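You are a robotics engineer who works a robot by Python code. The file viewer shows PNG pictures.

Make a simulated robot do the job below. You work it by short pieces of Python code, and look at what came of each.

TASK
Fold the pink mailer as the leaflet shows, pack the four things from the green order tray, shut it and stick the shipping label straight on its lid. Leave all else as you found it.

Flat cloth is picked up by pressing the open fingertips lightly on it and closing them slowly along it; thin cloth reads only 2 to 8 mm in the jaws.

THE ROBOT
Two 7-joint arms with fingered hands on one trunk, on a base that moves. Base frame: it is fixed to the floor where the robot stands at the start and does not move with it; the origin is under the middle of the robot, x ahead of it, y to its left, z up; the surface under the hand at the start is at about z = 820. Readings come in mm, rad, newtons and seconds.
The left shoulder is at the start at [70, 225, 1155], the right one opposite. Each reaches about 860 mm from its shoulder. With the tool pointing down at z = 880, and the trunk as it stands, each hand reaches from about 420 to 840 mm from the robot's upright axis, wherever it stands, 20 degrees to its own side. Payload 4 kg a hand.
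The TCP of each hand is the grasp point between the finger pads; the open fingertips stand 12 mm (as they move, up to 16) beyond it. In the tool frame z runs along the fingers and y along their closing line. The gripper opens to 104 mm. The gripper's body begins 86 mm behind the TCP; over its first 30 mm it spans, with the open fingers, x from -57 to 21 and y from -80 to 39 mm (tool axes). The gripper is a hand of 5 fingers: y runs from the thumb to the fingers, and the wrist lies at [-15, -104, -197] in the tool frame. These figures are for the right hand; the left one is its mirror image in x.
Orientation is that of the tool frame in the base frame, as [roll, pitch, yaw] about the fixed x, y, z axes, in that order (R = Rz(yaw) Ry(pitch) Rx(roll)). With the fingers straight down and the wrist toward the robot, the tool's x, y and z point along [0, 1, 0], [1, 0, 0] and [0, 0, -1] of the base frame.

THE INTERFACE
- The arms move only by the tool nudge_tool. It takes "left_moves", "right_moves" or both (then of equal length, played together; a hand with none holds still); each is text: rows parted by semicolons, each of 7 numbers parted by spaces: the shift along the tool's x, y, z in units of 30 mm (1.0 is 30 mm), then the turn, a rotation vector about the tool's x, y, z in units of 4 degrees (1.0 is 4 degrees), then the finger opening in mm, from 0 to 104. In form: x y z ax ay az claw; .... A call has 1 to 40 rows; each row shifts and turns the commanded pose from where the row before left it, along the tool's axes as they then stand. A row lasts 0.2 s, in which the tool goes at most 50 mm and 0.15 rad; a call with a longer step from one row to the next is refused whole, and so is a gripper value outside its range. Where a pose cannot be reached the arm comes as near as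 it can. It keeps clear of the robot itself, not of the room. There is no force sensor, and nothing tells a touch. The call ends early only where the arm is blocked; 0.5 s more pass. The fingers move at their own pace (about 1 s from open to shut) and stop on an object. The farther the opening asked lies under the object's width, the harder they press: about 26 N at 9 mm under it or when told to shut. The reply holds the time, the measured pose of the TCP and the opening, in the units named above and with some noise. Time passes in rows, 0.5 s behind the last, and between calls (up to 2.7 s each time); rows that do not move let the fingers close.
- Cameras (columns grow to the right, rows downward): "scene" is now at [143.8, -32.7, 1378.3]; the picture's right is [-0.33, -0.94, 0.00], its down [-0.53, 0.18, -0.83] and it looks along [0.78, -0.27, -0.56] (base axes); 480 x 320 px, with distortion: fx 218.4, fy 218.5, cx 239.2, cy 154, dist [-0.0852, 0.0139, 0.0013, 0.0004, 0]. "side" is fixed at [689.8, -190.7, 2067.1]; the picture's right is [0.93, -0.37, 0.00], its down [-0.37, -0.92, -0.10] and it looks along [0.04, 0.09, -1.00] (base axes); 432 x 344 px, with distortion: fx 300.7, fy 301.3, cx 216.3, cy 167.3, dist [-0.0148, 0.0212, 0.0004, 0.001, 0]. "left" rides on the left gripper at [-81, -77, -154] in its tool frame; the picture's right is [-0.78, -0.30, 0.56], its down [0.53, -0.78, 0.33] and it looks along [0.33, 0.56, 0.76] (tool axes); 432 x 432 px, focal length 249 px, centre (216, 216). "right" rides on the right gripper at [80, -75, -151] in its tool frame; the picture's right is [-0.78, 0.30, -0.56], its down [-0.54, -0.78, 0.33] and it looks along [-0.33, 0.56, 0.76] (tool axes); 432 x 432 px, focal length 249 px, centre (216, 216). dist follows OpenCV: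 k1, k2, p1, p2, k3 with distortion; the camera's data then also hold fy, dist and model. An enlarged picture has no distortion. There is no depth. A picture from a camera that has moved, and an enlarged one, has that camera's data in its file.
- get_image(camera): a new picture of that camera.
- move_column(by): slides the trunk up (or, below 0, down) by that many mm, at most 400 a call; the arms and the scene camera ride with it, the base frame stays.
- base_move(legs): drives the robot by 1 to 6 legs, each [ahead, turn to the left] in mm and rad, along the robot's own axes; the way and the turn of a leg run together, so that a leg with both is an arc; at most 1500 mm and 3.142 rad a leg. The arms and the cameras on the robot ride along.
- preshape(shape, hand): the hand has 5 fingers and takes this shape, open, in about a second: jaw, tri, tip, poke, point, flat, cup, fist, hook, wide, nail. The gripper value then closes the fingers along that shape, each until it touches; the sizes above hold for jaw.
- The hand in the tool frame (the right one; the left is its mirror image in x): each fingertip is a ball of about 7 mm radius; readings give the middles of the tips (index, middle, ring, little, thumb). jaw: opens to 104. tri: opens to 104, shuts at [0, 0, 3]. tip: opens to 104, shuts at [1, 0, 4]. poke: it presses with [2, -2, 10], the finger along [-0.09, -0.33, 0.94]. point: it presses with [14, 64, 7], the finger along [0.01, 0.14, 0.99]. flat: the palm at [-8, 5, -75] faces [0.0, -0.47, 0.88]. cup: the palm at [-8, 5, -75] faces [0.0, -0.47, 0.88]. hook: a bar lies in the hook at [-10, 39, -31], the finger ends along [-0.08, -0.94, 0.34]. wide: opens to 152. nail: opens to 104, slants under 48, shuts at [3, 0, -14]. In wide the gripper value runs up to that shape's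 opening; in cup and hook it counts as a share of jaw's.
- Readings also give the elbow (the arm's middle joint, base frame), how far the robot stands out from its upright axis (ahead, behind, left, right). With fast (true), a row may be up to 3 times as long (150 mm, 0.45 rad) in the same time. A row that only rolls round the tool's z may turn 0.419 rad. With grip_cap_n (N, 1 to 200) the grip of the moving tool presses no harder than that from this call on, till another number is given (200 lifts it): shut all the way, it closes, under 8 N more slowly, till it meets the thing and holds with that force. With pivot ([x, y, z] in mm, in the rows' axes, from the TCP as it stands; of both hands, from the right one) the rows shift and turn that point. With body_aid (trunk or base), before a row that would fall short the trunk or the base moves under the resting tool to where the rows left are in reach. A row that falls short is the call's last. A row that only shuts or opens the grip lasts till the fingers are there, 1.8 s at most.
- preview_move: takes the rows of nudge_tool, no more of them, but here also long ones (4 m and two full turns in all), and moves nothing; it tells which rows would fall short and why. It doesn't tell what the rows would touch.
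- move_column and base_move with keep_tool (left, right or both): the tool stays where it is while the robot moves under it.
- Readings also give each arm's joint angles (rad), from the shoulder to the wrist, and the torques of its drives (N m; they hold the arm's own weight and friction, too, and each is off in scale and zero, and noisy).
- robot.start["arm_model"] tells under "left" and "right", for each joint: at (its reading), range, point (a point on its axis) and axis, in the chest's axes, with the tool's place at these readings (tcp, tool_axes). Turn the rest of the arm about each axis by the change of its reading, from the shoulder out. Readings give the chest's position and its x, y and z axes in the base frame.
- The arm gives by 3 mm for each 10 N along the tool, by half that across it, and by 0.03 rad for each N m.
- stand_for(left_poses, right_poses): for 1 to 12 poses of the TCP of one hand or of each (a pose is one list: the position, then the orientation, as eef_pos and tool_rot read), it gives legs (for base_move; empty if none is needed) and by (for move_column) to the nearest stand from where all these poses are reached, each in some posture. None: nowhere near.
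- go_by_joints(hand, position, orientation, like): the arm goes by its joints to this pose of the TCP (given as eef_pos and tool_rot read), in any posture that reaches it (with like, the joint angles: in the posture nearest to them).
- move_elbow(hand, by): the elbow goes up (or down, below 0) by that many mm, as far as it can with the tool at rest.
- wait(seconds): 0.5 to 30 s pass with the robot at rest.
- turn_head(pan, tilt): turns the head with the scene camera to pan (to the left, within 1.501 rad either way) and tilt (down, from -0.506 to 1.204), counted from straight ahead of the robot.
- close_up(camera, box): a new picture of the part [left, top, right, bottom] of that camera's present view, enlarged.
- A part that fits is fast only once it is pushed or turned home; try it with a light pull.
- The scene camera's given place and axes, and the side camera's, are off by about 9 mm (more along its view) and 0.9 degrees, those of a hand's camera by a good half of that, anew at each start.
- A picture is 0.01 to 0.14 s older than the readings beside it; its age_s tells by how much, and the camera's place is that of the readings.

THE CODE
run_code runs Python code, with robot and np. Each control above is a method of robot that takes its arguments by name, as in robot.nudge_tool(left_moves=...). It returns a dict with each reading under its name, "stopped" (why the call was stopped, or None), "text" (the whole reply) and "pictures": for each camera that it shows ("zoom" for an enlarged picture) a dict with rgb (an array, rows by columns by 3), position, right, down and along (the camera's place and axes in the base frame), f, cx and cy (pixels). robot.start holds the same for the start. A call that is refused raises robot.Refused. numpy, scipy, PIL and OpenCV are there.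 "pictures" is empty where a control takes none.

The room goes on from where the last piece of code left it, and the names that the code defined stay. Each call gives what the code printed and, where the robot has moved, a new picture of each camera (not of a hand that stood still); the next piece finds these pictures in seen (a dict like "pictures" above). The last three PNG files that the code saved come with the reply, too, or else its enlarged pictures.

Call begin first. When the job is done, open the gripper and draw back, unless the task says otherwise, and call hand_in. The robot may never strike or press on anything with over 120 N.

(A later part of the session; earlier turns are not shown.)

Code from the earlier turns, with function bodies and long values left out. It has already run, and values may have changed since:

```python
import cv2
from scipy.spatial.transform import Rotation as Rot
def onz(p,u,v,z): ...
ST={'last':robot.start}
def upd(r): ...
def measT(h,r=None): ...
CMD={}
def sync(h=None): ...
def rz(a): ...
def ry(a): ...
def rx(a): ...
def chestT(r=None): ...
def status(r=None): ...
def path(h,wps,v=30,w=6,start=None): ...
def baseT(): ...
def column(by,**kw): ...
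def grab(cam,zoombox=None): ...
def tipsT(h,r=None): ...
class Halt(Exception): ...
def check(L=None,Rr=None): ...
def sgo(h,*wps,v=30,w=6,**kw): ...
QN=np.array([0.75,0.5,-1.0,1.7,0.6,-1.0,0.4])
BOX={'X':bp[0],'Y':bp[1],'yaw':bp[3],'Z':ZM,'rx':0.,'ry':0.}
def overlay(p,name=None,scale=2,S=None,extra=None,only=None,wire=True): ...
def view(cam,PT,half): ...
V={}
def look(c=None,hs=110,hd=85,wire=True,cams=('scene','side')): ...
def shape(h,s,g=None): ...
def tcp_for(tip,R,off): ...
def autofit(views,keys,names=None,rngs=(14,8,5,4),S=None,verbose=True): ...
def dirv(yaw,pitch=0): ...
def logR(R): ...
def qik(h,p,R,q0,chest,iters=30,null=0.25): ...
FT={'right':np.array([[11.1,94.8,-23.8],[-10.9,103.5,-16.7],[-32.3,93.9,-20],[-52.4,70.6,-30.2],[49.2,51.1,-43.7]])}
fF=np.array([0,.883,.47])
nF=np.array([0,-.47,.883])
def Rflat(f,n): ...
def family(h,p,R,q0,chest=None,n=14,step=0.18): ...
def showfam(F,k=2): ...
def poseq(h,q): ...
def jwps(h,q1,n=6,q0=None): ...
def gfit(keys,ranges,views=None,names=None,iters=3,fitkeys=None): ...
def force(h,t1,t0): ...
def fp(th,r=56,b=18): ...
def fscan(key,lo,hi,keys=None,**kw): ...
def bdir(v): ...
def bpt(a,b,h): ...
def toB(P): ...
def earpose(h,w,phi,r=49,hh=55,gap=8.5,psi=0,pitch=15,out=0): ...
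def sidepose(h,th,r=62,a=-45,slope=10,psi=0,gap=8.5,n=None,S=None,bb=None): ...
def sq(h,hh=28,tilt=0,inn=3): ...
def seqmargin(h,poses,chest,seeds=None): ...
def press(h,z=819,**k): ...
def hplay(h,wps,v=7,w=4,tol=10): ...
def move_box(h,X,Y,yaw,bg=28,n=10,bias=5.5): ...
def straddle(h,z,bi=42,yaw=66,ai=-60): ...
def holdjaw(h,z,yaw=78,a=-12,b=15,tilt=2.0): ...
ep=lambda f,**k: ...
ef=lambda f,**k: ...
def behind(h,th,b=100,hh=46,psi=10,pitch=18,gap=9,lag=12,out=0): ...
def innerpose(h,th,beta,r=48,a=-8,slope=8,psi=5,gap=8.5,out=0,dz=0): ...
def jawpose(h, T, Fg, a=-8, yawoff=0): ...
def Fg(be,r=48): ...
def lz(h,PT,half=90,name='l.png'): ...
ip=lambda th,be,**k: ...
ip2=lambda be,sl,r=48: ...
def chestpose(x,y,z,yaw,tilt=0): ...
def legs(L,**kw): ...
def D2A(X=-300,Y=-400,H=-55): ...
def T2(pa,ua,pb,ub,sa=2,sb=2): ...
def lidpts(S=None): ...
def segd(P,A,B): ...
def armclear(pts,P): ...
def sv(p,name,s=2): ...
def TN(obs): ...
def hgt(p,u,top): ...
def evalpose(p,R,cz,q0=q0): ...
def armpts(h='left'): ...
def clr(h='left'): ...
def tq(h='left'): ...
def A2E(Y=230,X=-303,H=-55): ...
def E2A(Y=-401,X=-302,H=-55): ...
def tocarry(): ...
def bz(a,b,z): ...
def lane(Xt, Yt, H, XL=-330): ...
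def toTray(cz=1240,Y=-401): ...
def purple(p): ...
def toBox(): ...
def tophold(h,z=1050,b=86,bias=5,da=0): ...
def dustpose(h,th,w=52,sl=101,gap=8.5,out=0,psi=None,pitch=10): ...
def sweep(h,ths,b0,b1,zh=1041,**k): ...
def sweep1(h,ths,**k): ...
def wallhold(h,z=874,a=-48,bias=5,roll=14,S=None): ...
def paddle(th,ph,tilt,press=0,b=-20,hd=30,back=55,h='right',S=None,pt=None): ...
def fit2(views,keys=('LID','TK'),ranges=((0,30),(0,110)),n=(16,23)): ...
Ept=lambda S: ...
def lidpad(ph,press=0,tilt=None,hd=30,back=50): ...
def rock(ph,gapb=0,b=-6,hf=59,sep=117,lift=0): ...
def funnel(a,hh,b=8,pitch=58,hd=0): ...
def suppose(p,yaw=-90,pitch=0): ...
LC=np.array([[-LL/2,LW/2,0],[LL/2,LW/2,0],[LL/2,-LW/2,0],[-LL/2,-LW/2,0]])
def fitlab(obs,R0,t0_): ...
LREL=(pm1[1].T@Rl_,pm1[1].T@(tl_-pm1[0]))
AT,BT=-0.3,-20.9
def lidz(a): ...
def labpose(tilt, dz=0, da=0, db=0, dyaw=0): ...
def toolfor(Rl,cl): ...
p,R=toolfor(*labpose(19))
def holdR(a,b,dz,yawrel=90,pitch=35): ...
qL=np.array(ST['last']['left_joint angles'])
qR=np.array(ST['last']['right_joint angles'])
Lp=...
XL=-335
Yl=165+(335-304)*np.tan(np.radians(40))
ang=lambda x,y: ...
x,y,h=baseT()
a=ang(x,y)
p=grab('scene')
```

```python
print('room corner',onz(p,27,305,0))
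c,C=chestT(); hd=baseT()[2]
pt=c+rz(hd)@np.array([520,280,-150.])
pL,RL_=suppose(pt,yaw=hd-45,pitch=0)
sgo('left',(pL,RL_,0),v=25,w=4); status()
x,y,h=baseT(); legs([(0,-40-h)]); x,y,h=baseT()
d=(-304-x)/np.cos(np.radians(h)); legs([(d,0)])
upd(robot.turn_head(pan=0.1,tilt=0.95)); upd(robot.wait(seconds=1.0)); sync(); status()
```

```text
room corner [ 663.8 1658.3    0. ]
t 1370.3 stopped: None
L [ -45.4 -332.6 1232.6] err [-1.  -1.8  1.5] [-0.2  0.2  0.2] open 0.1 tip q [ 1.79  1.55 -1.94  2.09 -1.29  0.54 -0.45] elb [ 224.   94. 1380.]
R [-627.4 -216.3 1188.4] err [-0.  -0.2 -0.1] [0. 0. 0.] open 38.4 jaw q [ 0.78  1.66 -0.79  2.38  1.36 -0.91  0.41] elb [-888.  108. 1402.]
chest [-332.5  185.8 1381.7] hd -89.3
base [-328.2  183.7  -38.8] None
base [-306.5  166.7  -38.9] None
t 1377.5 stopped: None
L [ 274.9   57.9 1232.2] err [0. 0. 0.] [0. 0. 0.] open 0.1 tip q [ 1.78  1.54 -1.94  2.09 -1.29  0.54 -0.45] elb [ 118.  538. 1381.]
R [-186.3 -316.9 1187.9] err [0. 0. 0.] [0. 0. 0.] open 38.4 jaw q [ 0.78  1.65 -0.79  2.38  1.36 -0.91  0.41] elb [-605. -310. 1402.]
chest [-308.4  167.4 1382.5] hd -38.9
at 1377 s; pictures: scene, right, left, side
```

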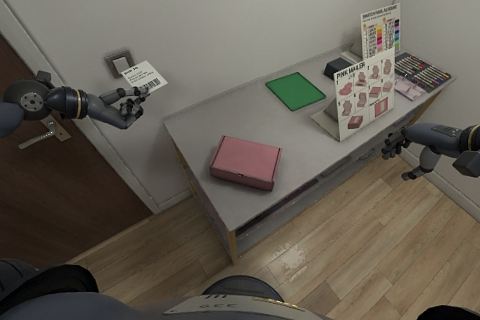

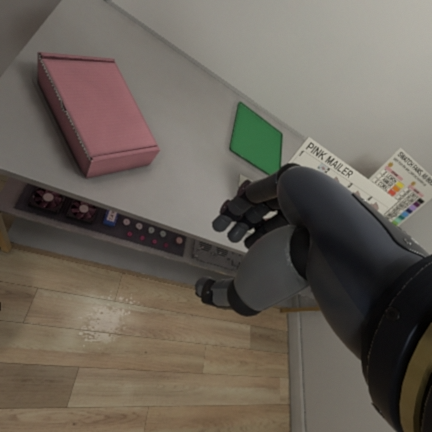

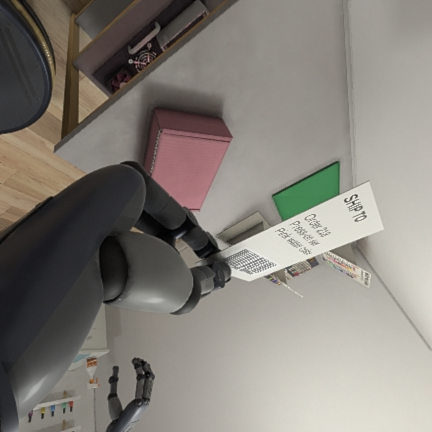

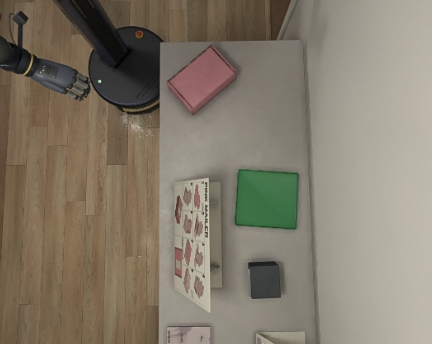

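```python
column(-140); upd(robot.turn_head(pan=0.05,tilt=0.85)); upd(robot.wait(seconds=0.8)); sync(); status()
look(bpt(0,0,40),hs=75,hd=55,wire=True)
V['right']=view('right',bpt(0,0,40),120); V['left']=view('left',bpt(0,0,40),120)
for ks in (['scene'],['side'],['right'],['left'],['scene','side','right','left']):
    S=dict(BOX); print(ks,end=' '); autofit([V[k] for k in ks],['X','Y','yaw'],names=['base','F','B','SL','SR','PL','PR'],S=S)
overlay(V['right'],'right_v.png')
print({k:round(float(v),1) for k,v in BOX.items()})
```

```text
t 1381.5 stopped: None
L [ 275.    58.8 1092.2] err [0. 0. 0.] [0. 0. 0.] open 0.1 tip q [ 1.78  1.54 -1.95  2.09 -1.29  0.54 -0.45] elb [ 117.  535. 1240.]
R [-185.3 -317.  1048.6] err [0. 0. 0.] [0. 0. 0.] open 38.4 jaw q [ 0.76  1.66 -0.78  2.38  1.36 -0.91  0.41] elb [-603. -308. 1258.]
chest [-307.3  167.3 1241.5] hd -38.9
['scene'] {'X': 171.8, 'Y': -183.3, 'yaw': -49.9} n [184] med 0.16
['side'] {'X': 175.2, 'Y': -182.9, 'yaw': -49.8} n [173] med 0.17
['right'] {'X': 177.7, 'Y': -183.5, 'yaw': -49.8} n [161] med 0.23
['left'] {'X': 175.7, 'Y': -175.6, 'yaw': -50.4} n [110] med 0.42
['scene', 'side', 'right', 'left'] {'X': 176.1, 'Y': -181.9, 'yaw': -49.5} n [172, 217, 99, 33] med 0.87
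{'X': 174.9, 'Y': -181.7, 'yaw': -49.8, 'Z': 822.5, 'rx': 0.0, 'ry': 0.0, 'F': 90.1, 'B': 89.7, 'LID': 92.0, 'TK': 88.0, 'EFL': 90.0, 'EBL': 90.0, 'SL': 90.0, 'PL': 90.0, 'IL': 90.0, 'DL': 92.0, 'EFR': 90.0, 'EBR': 90.0, 'SR': 90.0, 'PR': 90.0, 'IR': 90.0, 'DR': 90.0}
at 1382 s; pictures: scene, right, left, side, scene_v.png, side_v.png, right_v.png
```

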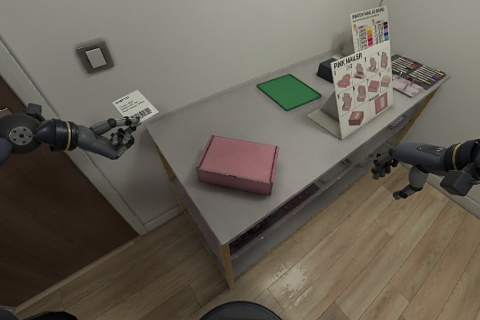

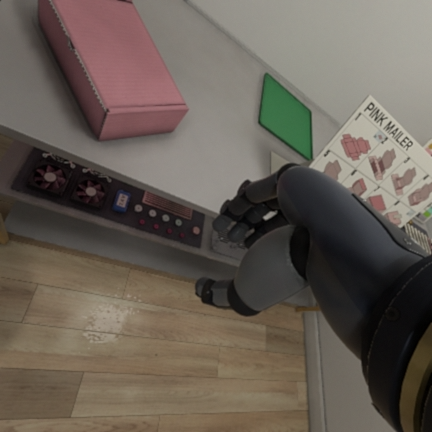

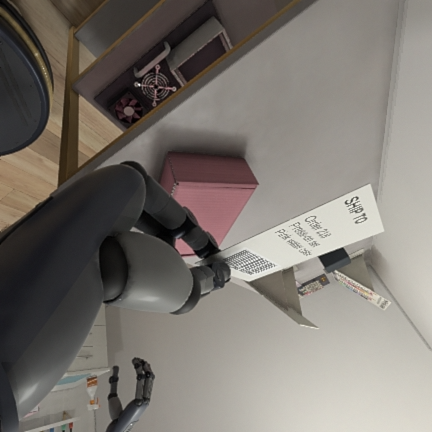

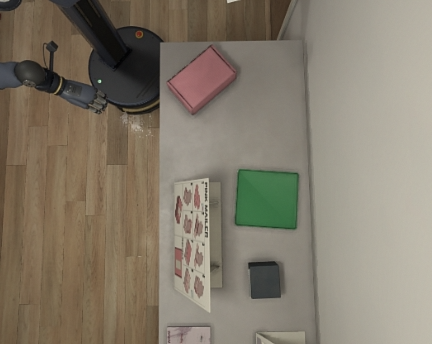

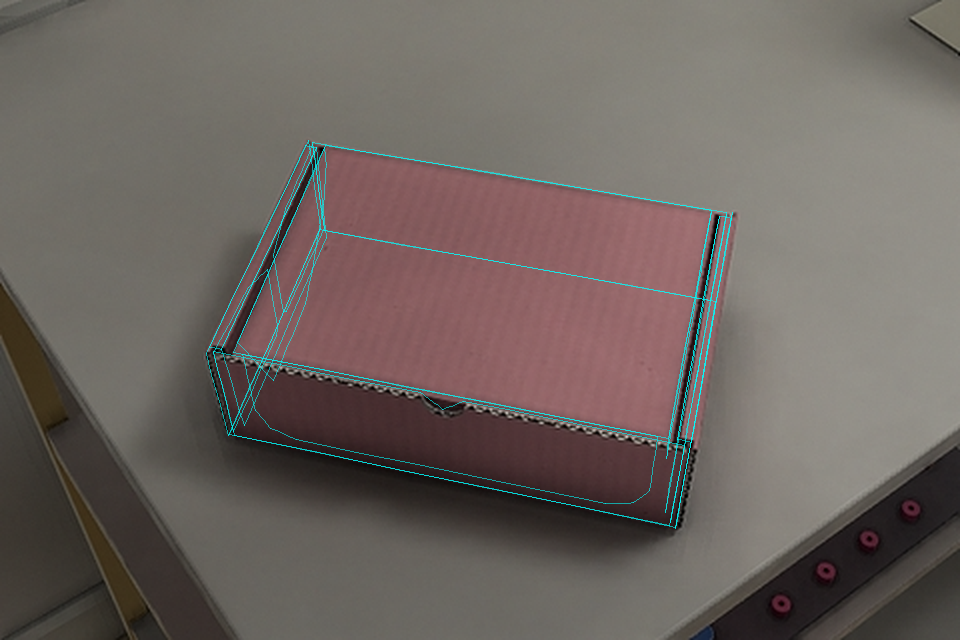

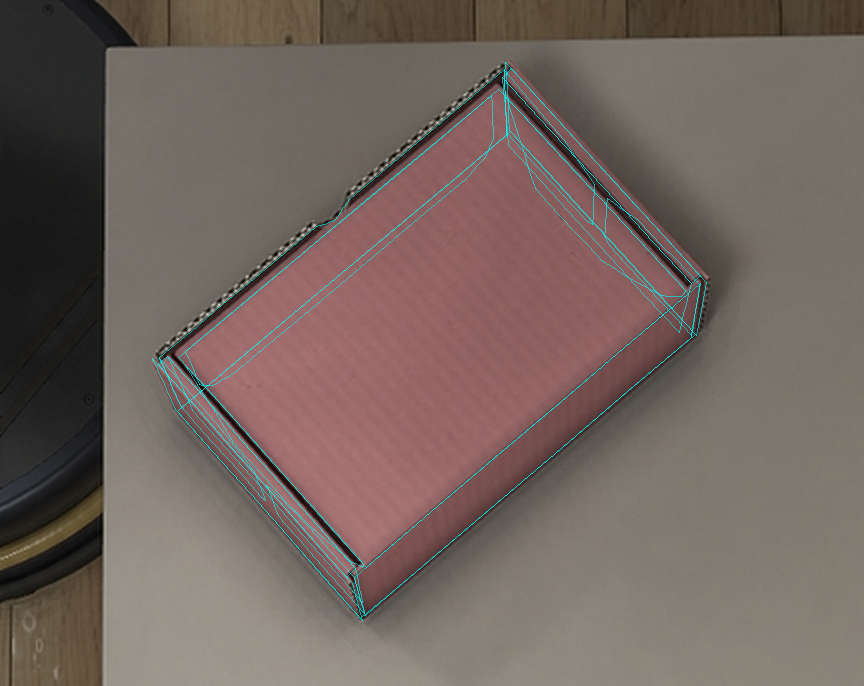

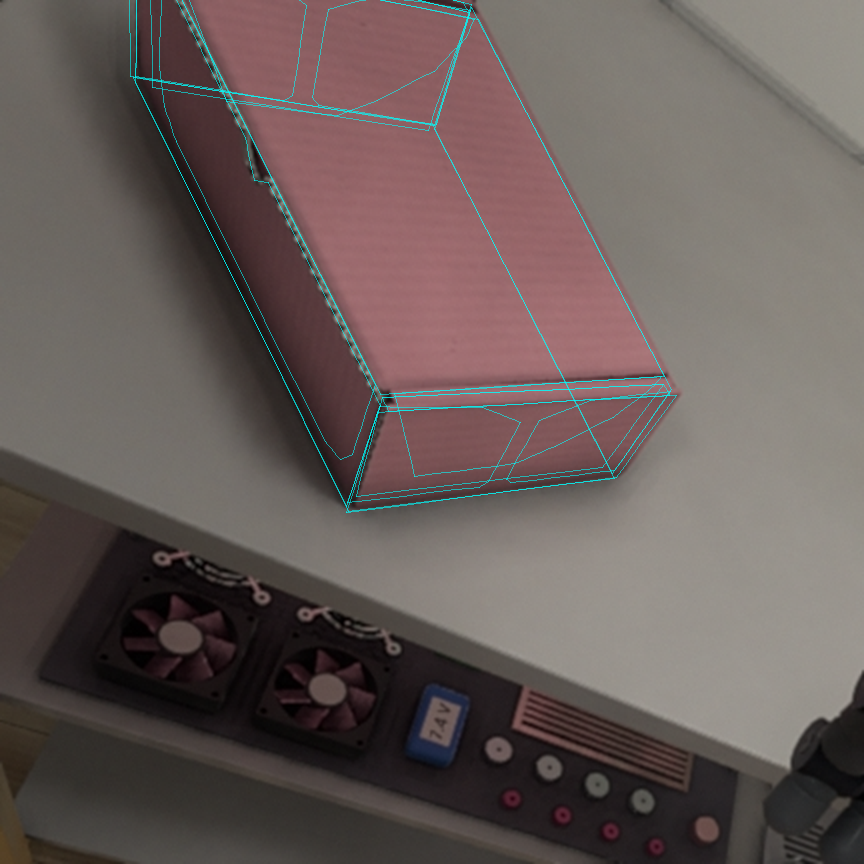

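```python
BOX.update(X=175.2,Y=-182.0,yaw=-49.8)
pz=view('scene',np.array([130,-860,920.]),42); sv(pz,'leaf.png')
p1,R1=toolfor(*labpose(6,dz=110))
sgo('left',(p1,R1,0),v=22,w=4); upd(robot.wait(seconds=0.6)); status()
def labnow(h='left'):
    p,R=measT(h); return R@LREL[0],p+R@LREL[1]
def labcorn():
    Rl,cl=labnow(); return LC@Rl.T+cl
Rl,cl=labnow()
for k,hf in (('scene',60),('side',40)):
    V[k]=view(k,cl,hf); overlay(V[k],k+'_v.png',extra=np.r_[labcorn(),tipsT('left')],wire=False)
```

```text
t 1386.1 stopped: None
L [ 144.1 -143.3 1010.9] err [-0.1 -1.8  0.6] [-0.   0.2 -0. ] open 0.1 tip q [ 1.54  0.65 -1.83  1.4  -0.74  1.04 -1.32] elb [ 214.  266. 1229.]
R [-185.5 -317.1 1048.5] err [-0.2 -0.2 -0.1] [0. 0. 0.] open 38.4 jaw q [ 0.79  1.65 -0.8   2.38  1.36 -0.91  0.41] elb [-602. -308. 1262.]
chest [-307.3  167.2 1241.1] hd -38.9
at 1386 s; pictures: scene, left, side, leaf.png, scene_v.png, side_v.png
```

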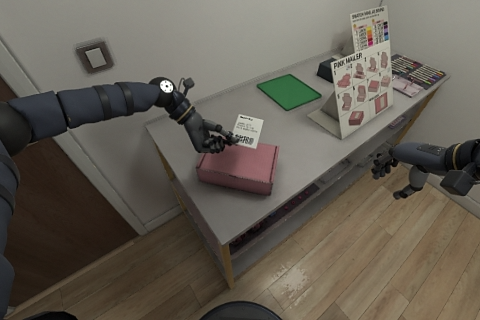

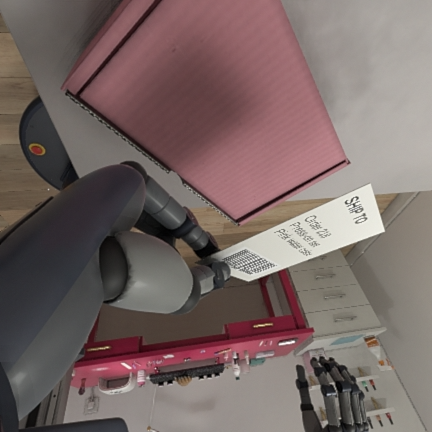

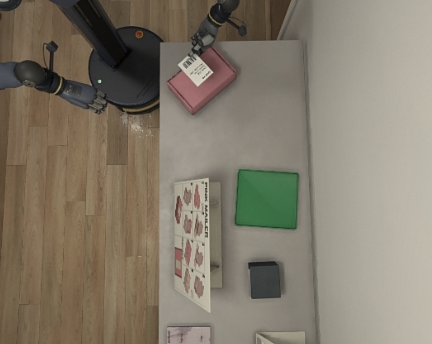

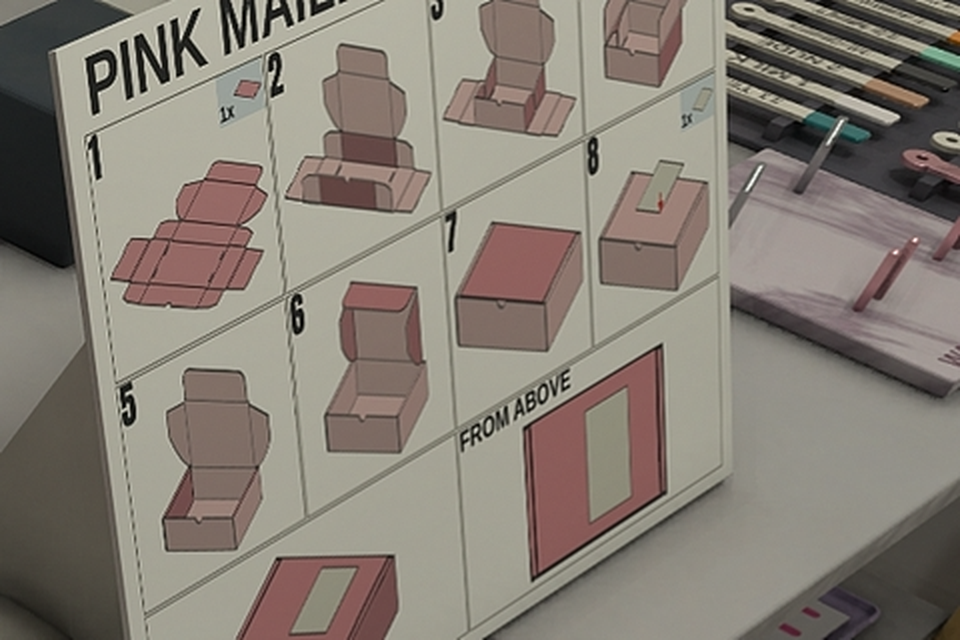

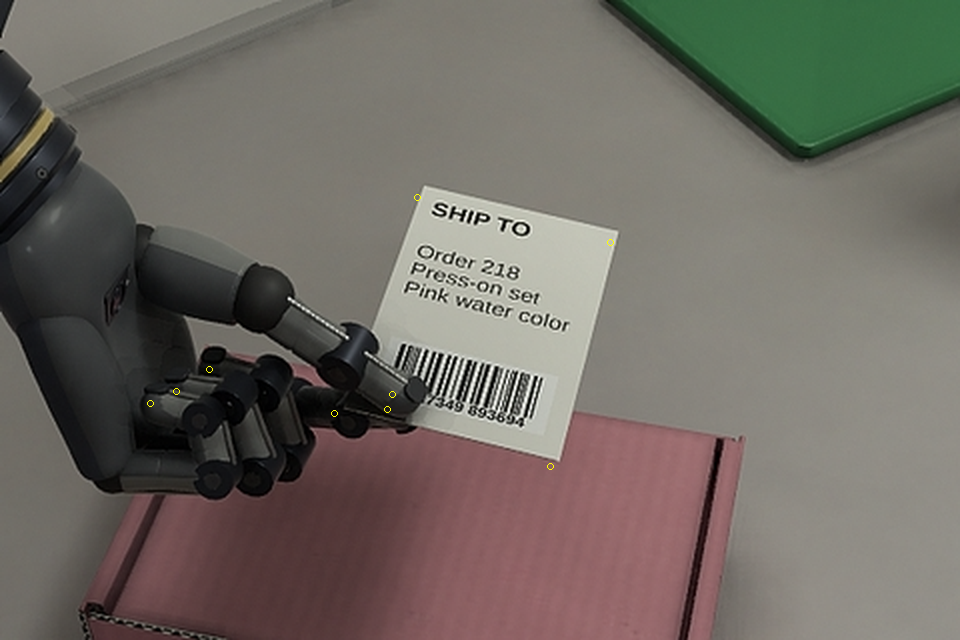

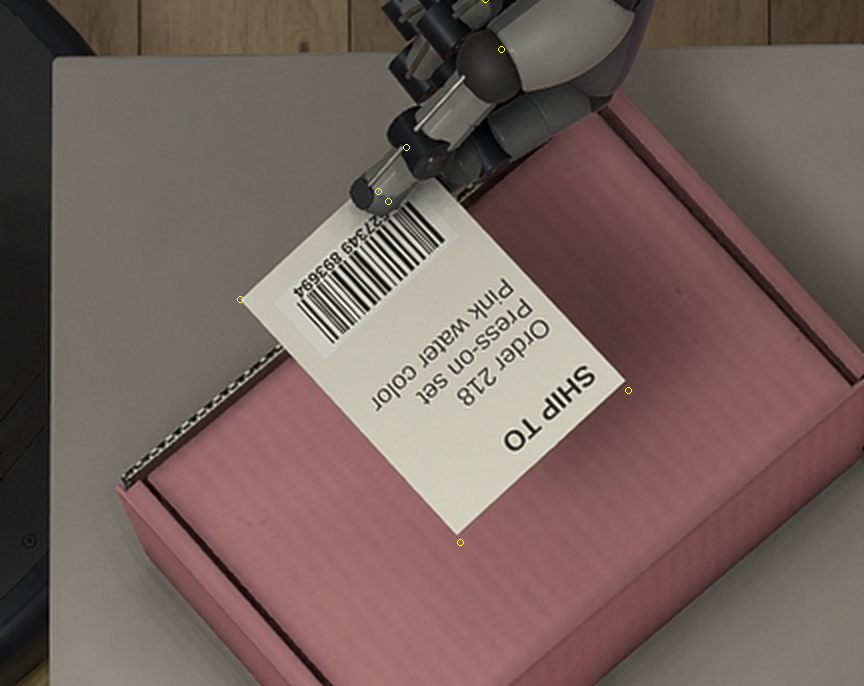

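```python
p1,R1=toolfor(*labpose(21,dz=30))
sgo('left',(p1,R1,0),v=12,w=3)
shape('right','flat')
pH,RH=holdR(-30,-150,110,75,35)
print(pH,measT('right')[0])
q,m,pts=qik('right',pH,RH,np.array(ST['last']['right_joint angles']),chestT()); print(q,m,pts[3])
P=path('right',[(pH,RH,104)],25,5)
try:
    check(None,P); print('ok',len(P))
except Halt as e: print('halt',e)
status()
```

```text
[ -58.2 -290.7 1006.9] [-185.3 -317.1 1048.5]
[ 1.   1.  -1.   1.9  1.5 -1.3 -0.3] 0.5711436353173471 [-426.6 -368.7 1152.4]
ok 8
t 1388.8 stopped: None
L [ 140.8 -145.3  945.7] err [-0.1 -1.6 -0.3] [-0.1  0.1 -0. ] open 0.1 tip q [ 1.58  0.55 -1.98  1.41 -0.96  0.96 -1.13] elb [ 211.  235. 1239.]
R [-185.3 -317.1 1048.5] err [ 0.  -0.1 -0.1] [0. 0. 0.] open 96.0 flat q [ 0.79  1.65 -0.8   2.38  1.36 -0.91  0.41] elb [-602. -308. 1262.]
chest [-307.2  167.1 1241.1] hd -38.9
at 1389 s; pictures: scene, right, left, side
```

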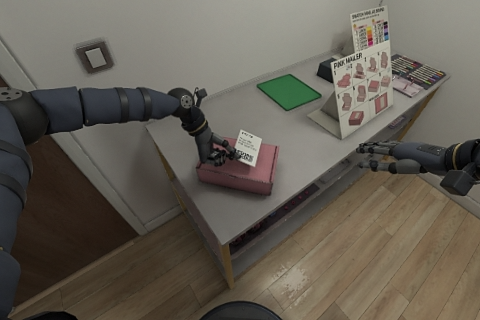

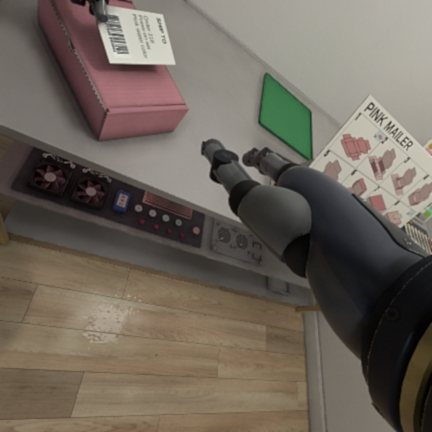

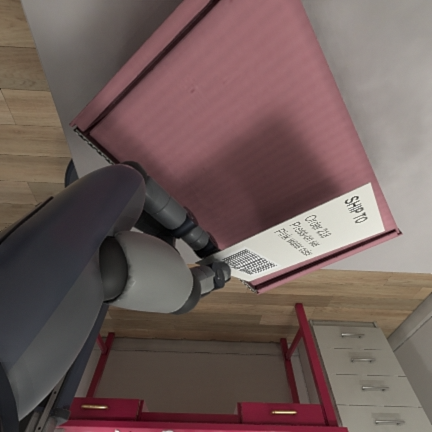

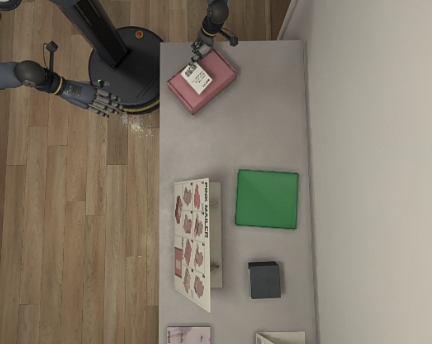

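```python
sgo('right',(pH,RH,104),v=22,w=4); upd(robot.wait(seconds=0.6)); status()
print(np.array([toB(t) for t in tipsT('right')]))
Rl,cl=labnow()
for k,hf in (('scene',62),('side',42),('right',140)):
    V[k]=view(k,cl+[0,0,-25],hf); overlay(V[k],k+'_v.png',extra=np.r_[labcorn()],wire=False)
V['left']=grab('left')
```

```text
t 1391.9 stopped: None
L [ 140.8 -145.2  945.6] err [-0.1 -1.5 -0.4] [-0.1  0.1 -0. ] open 0.1 tip q [ 1.58  0.55 -1.98  1.41 -0.96  0.96 -1.13] elb [ 211.  235. 1239.]
R [ -59.3 -289.3 1006.8] err [-1.1  1.4 -0.1] [0.1 0.1 0.2] open 96.0 flat q [ 0.96  0.96 -0.89  1.94  1.46 -1.34 -0.29] elb [-425. -362. 1137.]
chest [-307.2  167.2 1241.1] hd -38.9
[[ -54.8 -150.5  198. ]
 [ -32.1 -147.5  191.2]
 [ -11.5 -159.7  196.1]
 [   4.3 -187.3  210.9]
 [ -92.3 -178.8  224. ]]
at 1392 s; pictures: scene, right, side, scene_v.png, side_v.png, right_v.png
```

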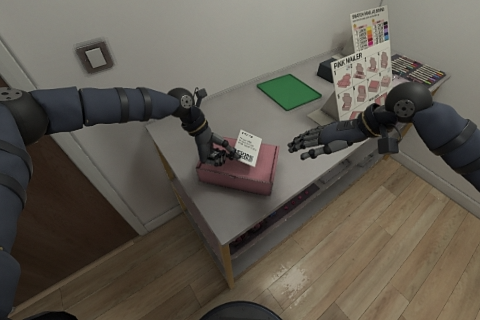

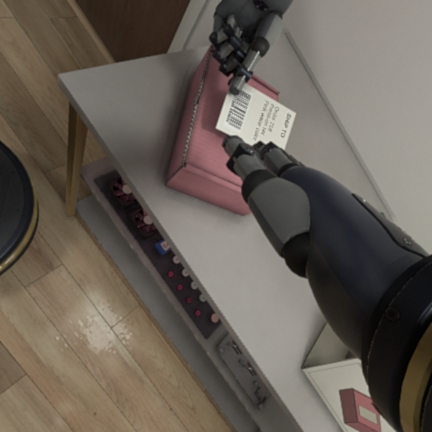

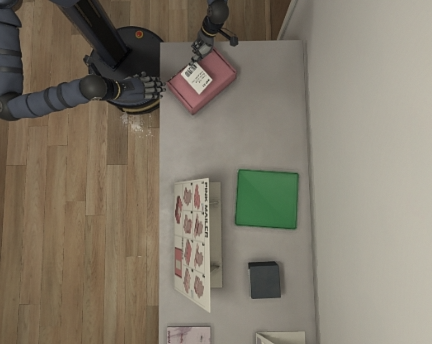

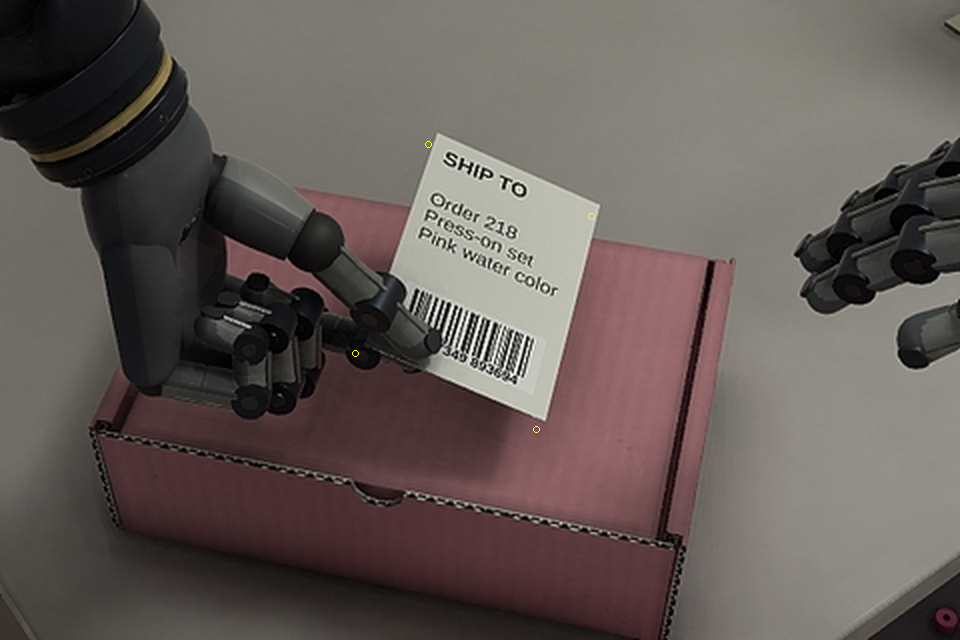

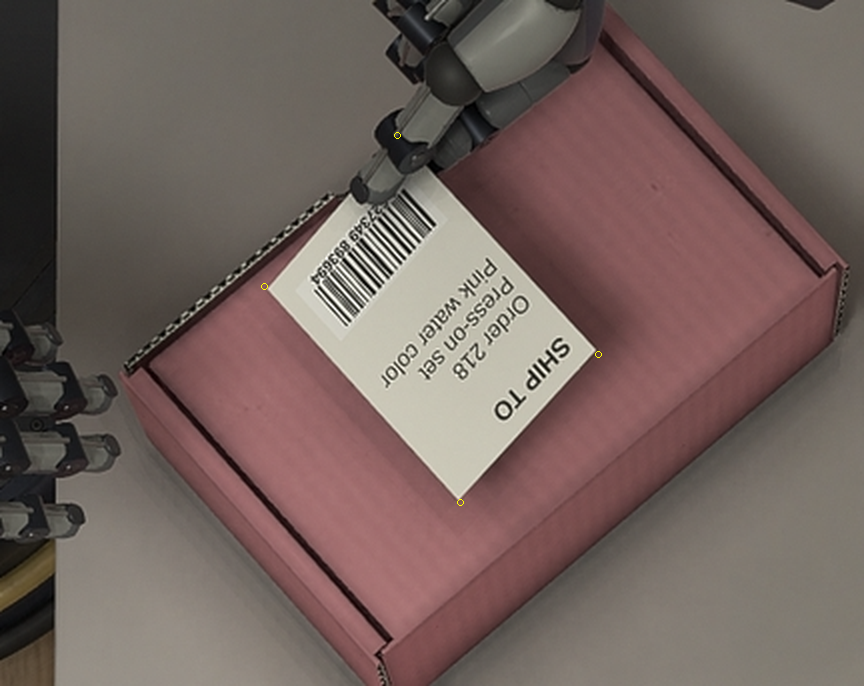

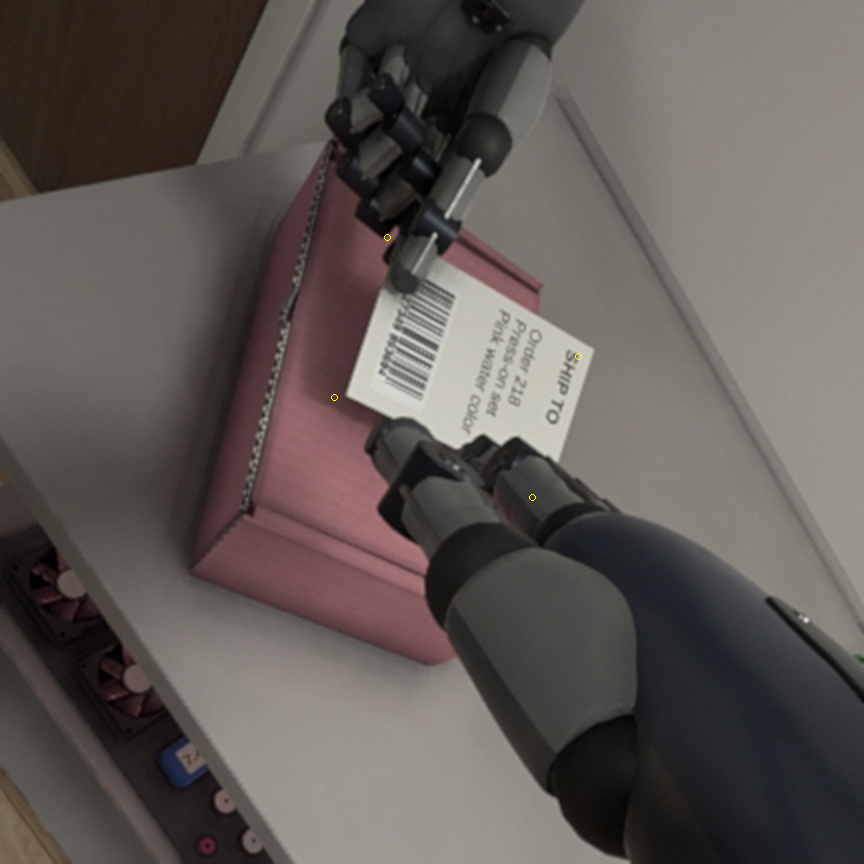

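```python
NM=['base','F','B','SL','SR','PL','PR']
def debias(p,verbose=True):
    S=dict(BOX); autofit([p],['X','Y','yaw'],names=NM,S=S,verbose=verbose)
    Rr=rz(BOX['yaw']-S['yaw']); q=dict(p)
    q['position']=Rr@(p['position']-np.array([S['X'],S['Y'],0]))+np.array([BOX['X'],BOX['Y'],0])
    for k in ('right','down','along'): q[k]=Rr@p[k]
    return q
D={k:debias(V[k]) for k in ('scene','side','right','left')}
print(V['scene'].keys())
obs=[(D['scene'],1,(436,133),1),(D['scene'],2,(600,205),1),(D['scene'],3,(546,420),1),
     (D['side'],1,(594,349),1),(D['side'],2,(459,499),1),(D['side'],3,(268,289),1),
     (D['right'],1,(594,349),.5),(D['right'],3,(346,397),.5),
     (D['left'],1,(742,366),.7),(D['left'],2,(770,463),.7),(D['left'],3,(498,563),.7)]
Rl0,cl0=labnow()
def rep(Rl,cl):
    print('corners (a,b,z-lid)',[ (round(float(toB(c)[0]),1),round(float(toB(c)[1]),1),round(float(c[2]-lidz(toB(c)[0])),1)) for c in LC@Rl.T+cl], 'rpy',np.round(Rot.from_matrix(rz(-BOX['yaw'])@Rl).as_euler('xyz',degrees=True),1).tolist())
rep(Rl0,cl0)
for sel in (obs,obs[:6],obs[3:],obs[:3]+obs[6:],obs[:6]+obs[8:]):
    Rf,cf,e=fitlab(sel,Rl0,cl0); print(e,end=' '); rep(Rf,cf)
overlay(D['left'],'left_v.png',extra=labcorn())
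overlay(D['scene'],'scene_v.png',extra=labcorn())
overlay(D['right'],'right_v.png',extra=labcorn())
```

```text
{'X': 171.7, 'Y': -183.4, 'yaw': -50.0} n [173] med 0.25
{'X': 175.6, 'Y': -182.7, 'yaw': -49.8} n [167] med 0.3
{'X': 176.8, 'Y': -181.7, 'yaw': -49.9} n [136] med 0.17
{'X': 174.3, 'Y': -179.0, 'yaw': -50.1} n [91] med 0.33
dict_keys(['position', 'right', 'down', 'along', 'f', 'cx', 'cy', 'age_s', 'rgb', 'cam'])
corners (a,b,z-lid) [(-58.1, 11.2, 56.9), (57.9, 11.2, 56.9), (58.7, -60.3, 29.6), (-57.2, -60.3, 29.6)] rpy [20.9, -1.9, -0.0]
2.27 corners (a,b,z-lid) [(-57.2, 10.4, 61.1), (58.5, 10.7, 65.5), (60.7, -60.4, 37.3), (-55.0, -60.7, 33.0)] rpy [21.6, -4.1, 0.2]
1.81 corners (a,b,z-lid) [(-57.8, 10.4, 62.2), (58.0, 10.6, 66.0), (60.0, -60.6, 38.1), (-55.8, -60.8, 34.2)] rpy [21.4, -3.8, 0.1]
1.62 corners (a,b,z-lid) [(-57.3, 10.2, 60.2), (58.3, 10.0, 65.7), (60.5, -61.0, 37.2), (-55.1, -60.8, 31.8)] rpy [21.8, -4.6, -0.1]
1.05 corners (a,b,z-lid) [(-56.0, 10.8, 60.7), (59.7, 11.4, 64.4), (62.0, -59.7, 36.3), (-53.8, -60.4, 32.7)] rpy [21.5, -3.7, 0.3]
2.26 corners (a,b,z-lid) [(-57.2, 10.5, 61.2), (58.5, 10.8, 65.5), (60.6, -60.4, 37.4), (-55.1, -60.6, 33.0)] rpy [21.6, -4.1, 0.1]
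at 1392 s; pictures: left_v.png, scene_v.png, right_v.png
```

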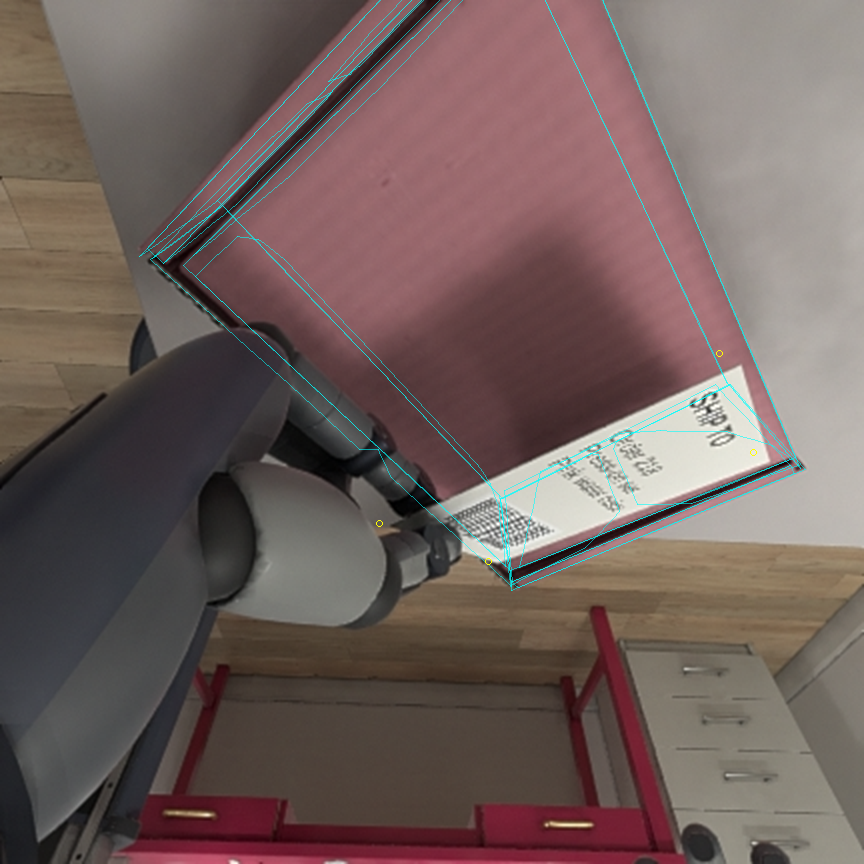

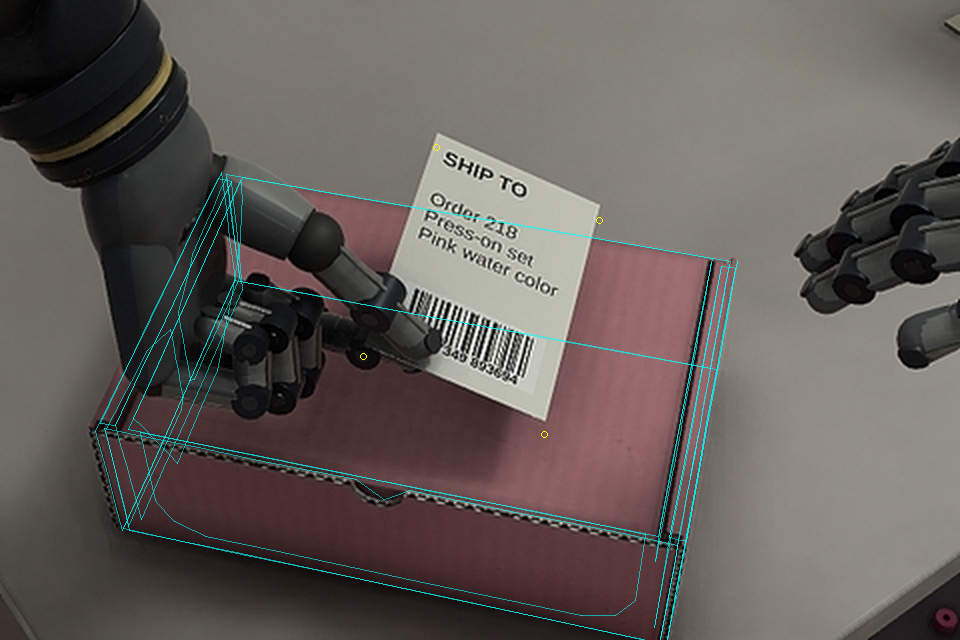

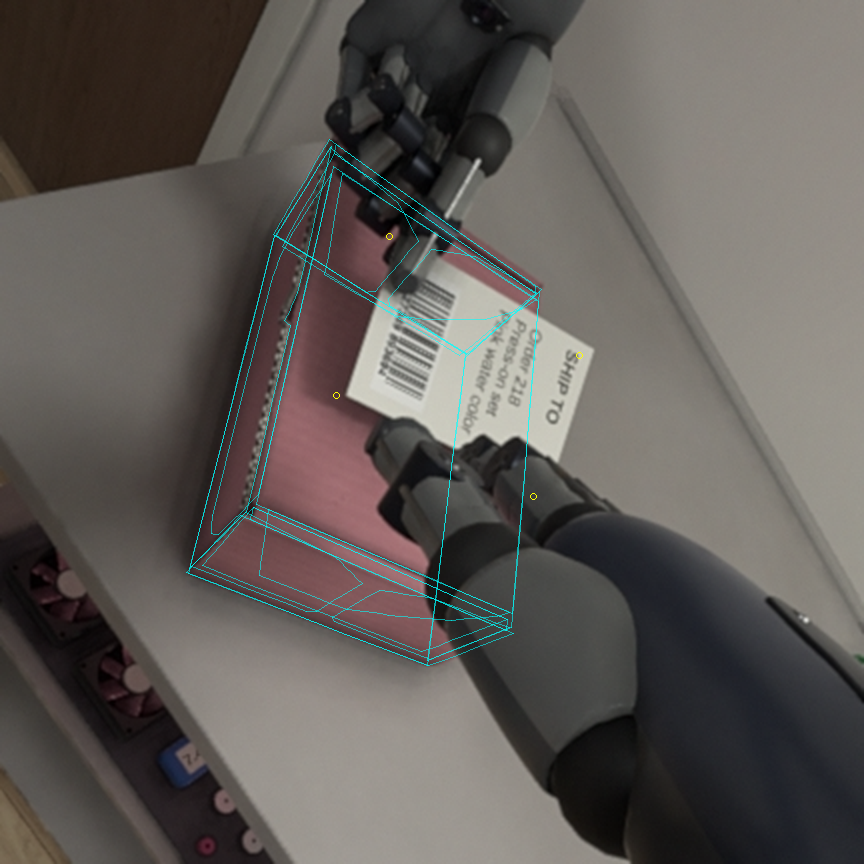

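```python
Rf,cf,e=fitlab(obs,Rl0,cl0)
pc,Rc=CMD['left'][0],CMD['left'][1]
LREL0=LREL
LREL=(Rc.T@Rf,Rc.T@(cf-pc))
p1,R1=toolfor(*labpose(20,dz=6))
print(toB(p1),toB(pc))
sgo('left',(p1,R1,0),v=5,w=1); upd(robot.wait(seconds=0.6)); status()
def labnow(h='left'):
    p,R=CMD[h][0],CMD[h][1]; return R@LREL[0],p+R@LREL[1]
def shots(extra=True,cams=(('scene',62),('side',42),('right',140))):
    for k,hf in cams:
        V[k]=view(k,bz(0,-10,900),hf); D[k]=debias(V[k]); overlay(D[k],k+'_v.png',extra=labcorn() if extra else None,wire=False)
    V['left']=grab('left')
shots()
```

```text
[-53.8   0.6  94.7] [-51.4  -1.5 123.5]
t 1394.0 stopped: None
L [ 141.2 -140.5  916.4] err [ 0.3  0.  -0.8] [ 0.1 -0.1  0.3] open 0.1 tip q [ 1.51  0.53 -1.96  1.34 -0.93  0.97 -1.19] elb [ 210.  231. 1214.]
R [ -59.1 -289.6 1006.5] err [-0.9  1.  -0.4] [0.1 0.1 0.2] open 96.0 flat q [ 0.96  0.96 -0.89  1.94  1.46 -1.34 -0.29] elb [-425. -362. 1137.]
chest [-307.1  167.1 1241.1] hd -38.9
{'X': 171.8, 'Y': -183.3, 'yaw': -49.9} n [198] med 0.18
{'X': 175.6, 'Y': -182.8, 'yaw': -49.7} n [167] med 0.23
{'X': 177.0, 'Y': -181.8, 'yaw': -50.0} n [139] med 0.18
at 1394 s; pictures: scene, left, side, scene_v.png, side_v.png, right_v.png
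```

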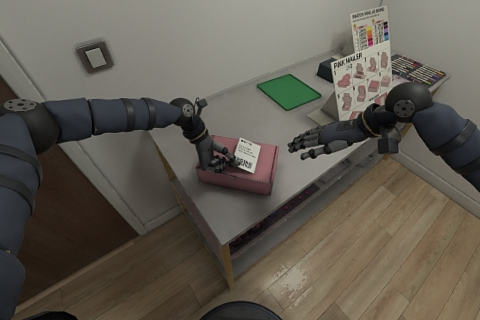

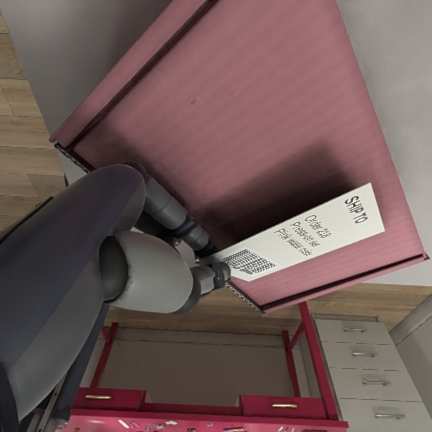

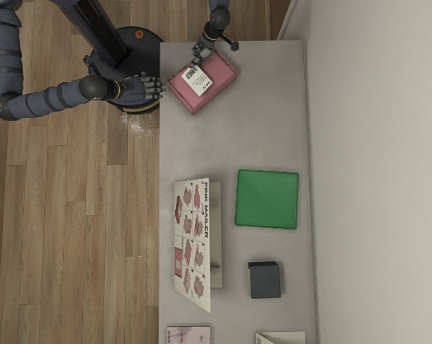

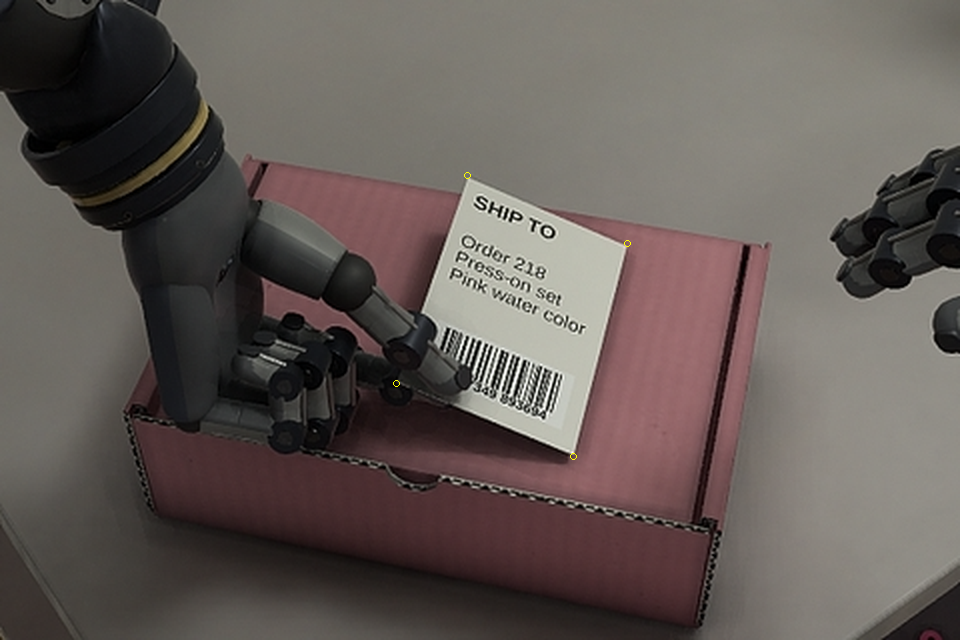

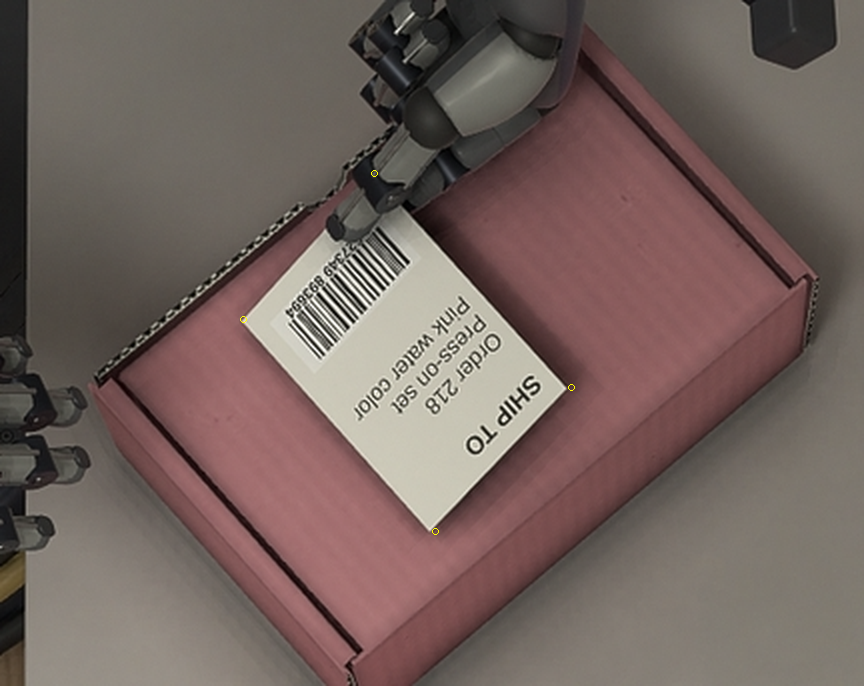

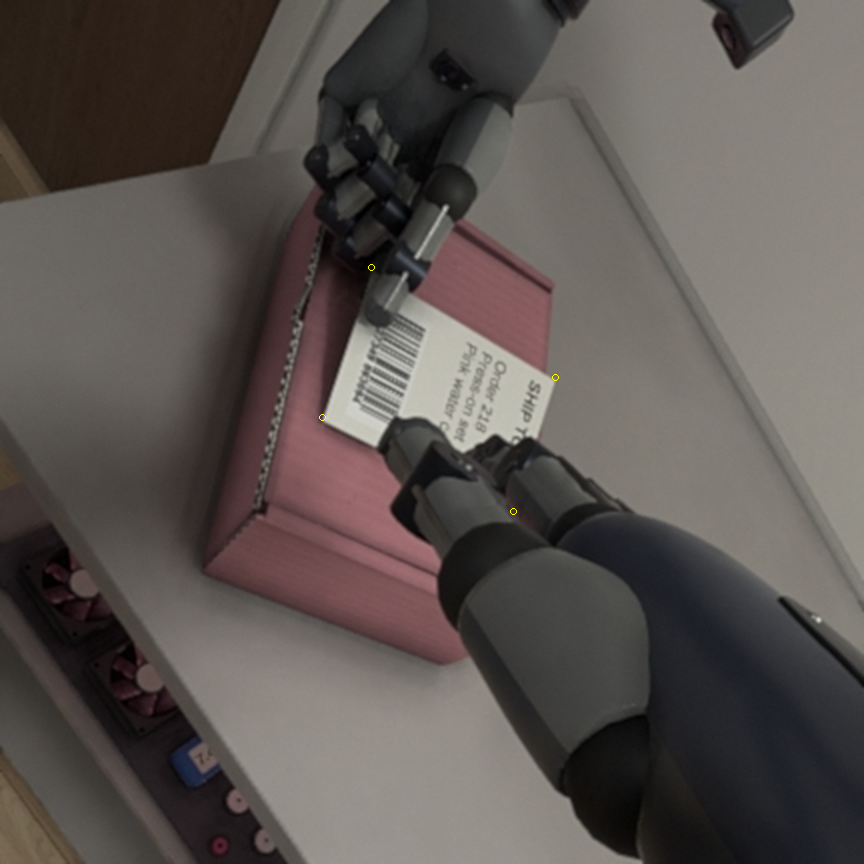

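```python
def labpix():
    p=grab('left',[216,130,416,330]); im=p['rgb'].astype(float)
    m=((im.min(2)>165)&(im.max(2)-im.min(2)<35)).astype(np.uint8)
    n,lb,st,_=cv2.connectedComponentsWithStats(m); s=im.shape[0]/200
    k=lb[int((215-130)*s),int((372-216)*s)]
    if k==0: k=1+np.argmax(st[1:,4])
    ys,xs=np.where(lb==k); P=np.c_[xs,ys]
    out=[P[np.argmax(P@np.array(d))]/s+[216,130] for d in ([.45,-1],[1,.3],[-.15,1])]
    return np.round(out,1),p
print(labpix()[0].tolist())
for dz in (4,2,0.5):
    p1,R1=toolfor(*labpose(20,dz=dz)); sgo('left',(p1,R1,0),v=2,w=1); o,p=labpix()
    print(dz,o.tolist(),np.round(measT('left')[0]-p1,1))
V['scene']=view('scene',bz(-20,-10,900),40); sv(V['scene'],'scene_v.png'); sv(p,'left_v.png')
```

```text
[[370.2, 183.2], [384.5, 230.5], [247.9, 280.9]]
4 [[370.2, 183.2], [384.1, 230.5], [247.9, 280.9]] [ 0.6 -0.4 -0.8]
2 [[370.2, 183.2], [384.1, 230.5], [248.4, 280.9]] [-0.9 -2.2 -0.2]
0.5 [[370.2, 183.2], [384.5, 230.9], [248.9, 281.4]] [-0.7 -1.3 -0.1]
at 1396 s; pictures: scene, left, side, scene_v.png, left_v.png
```

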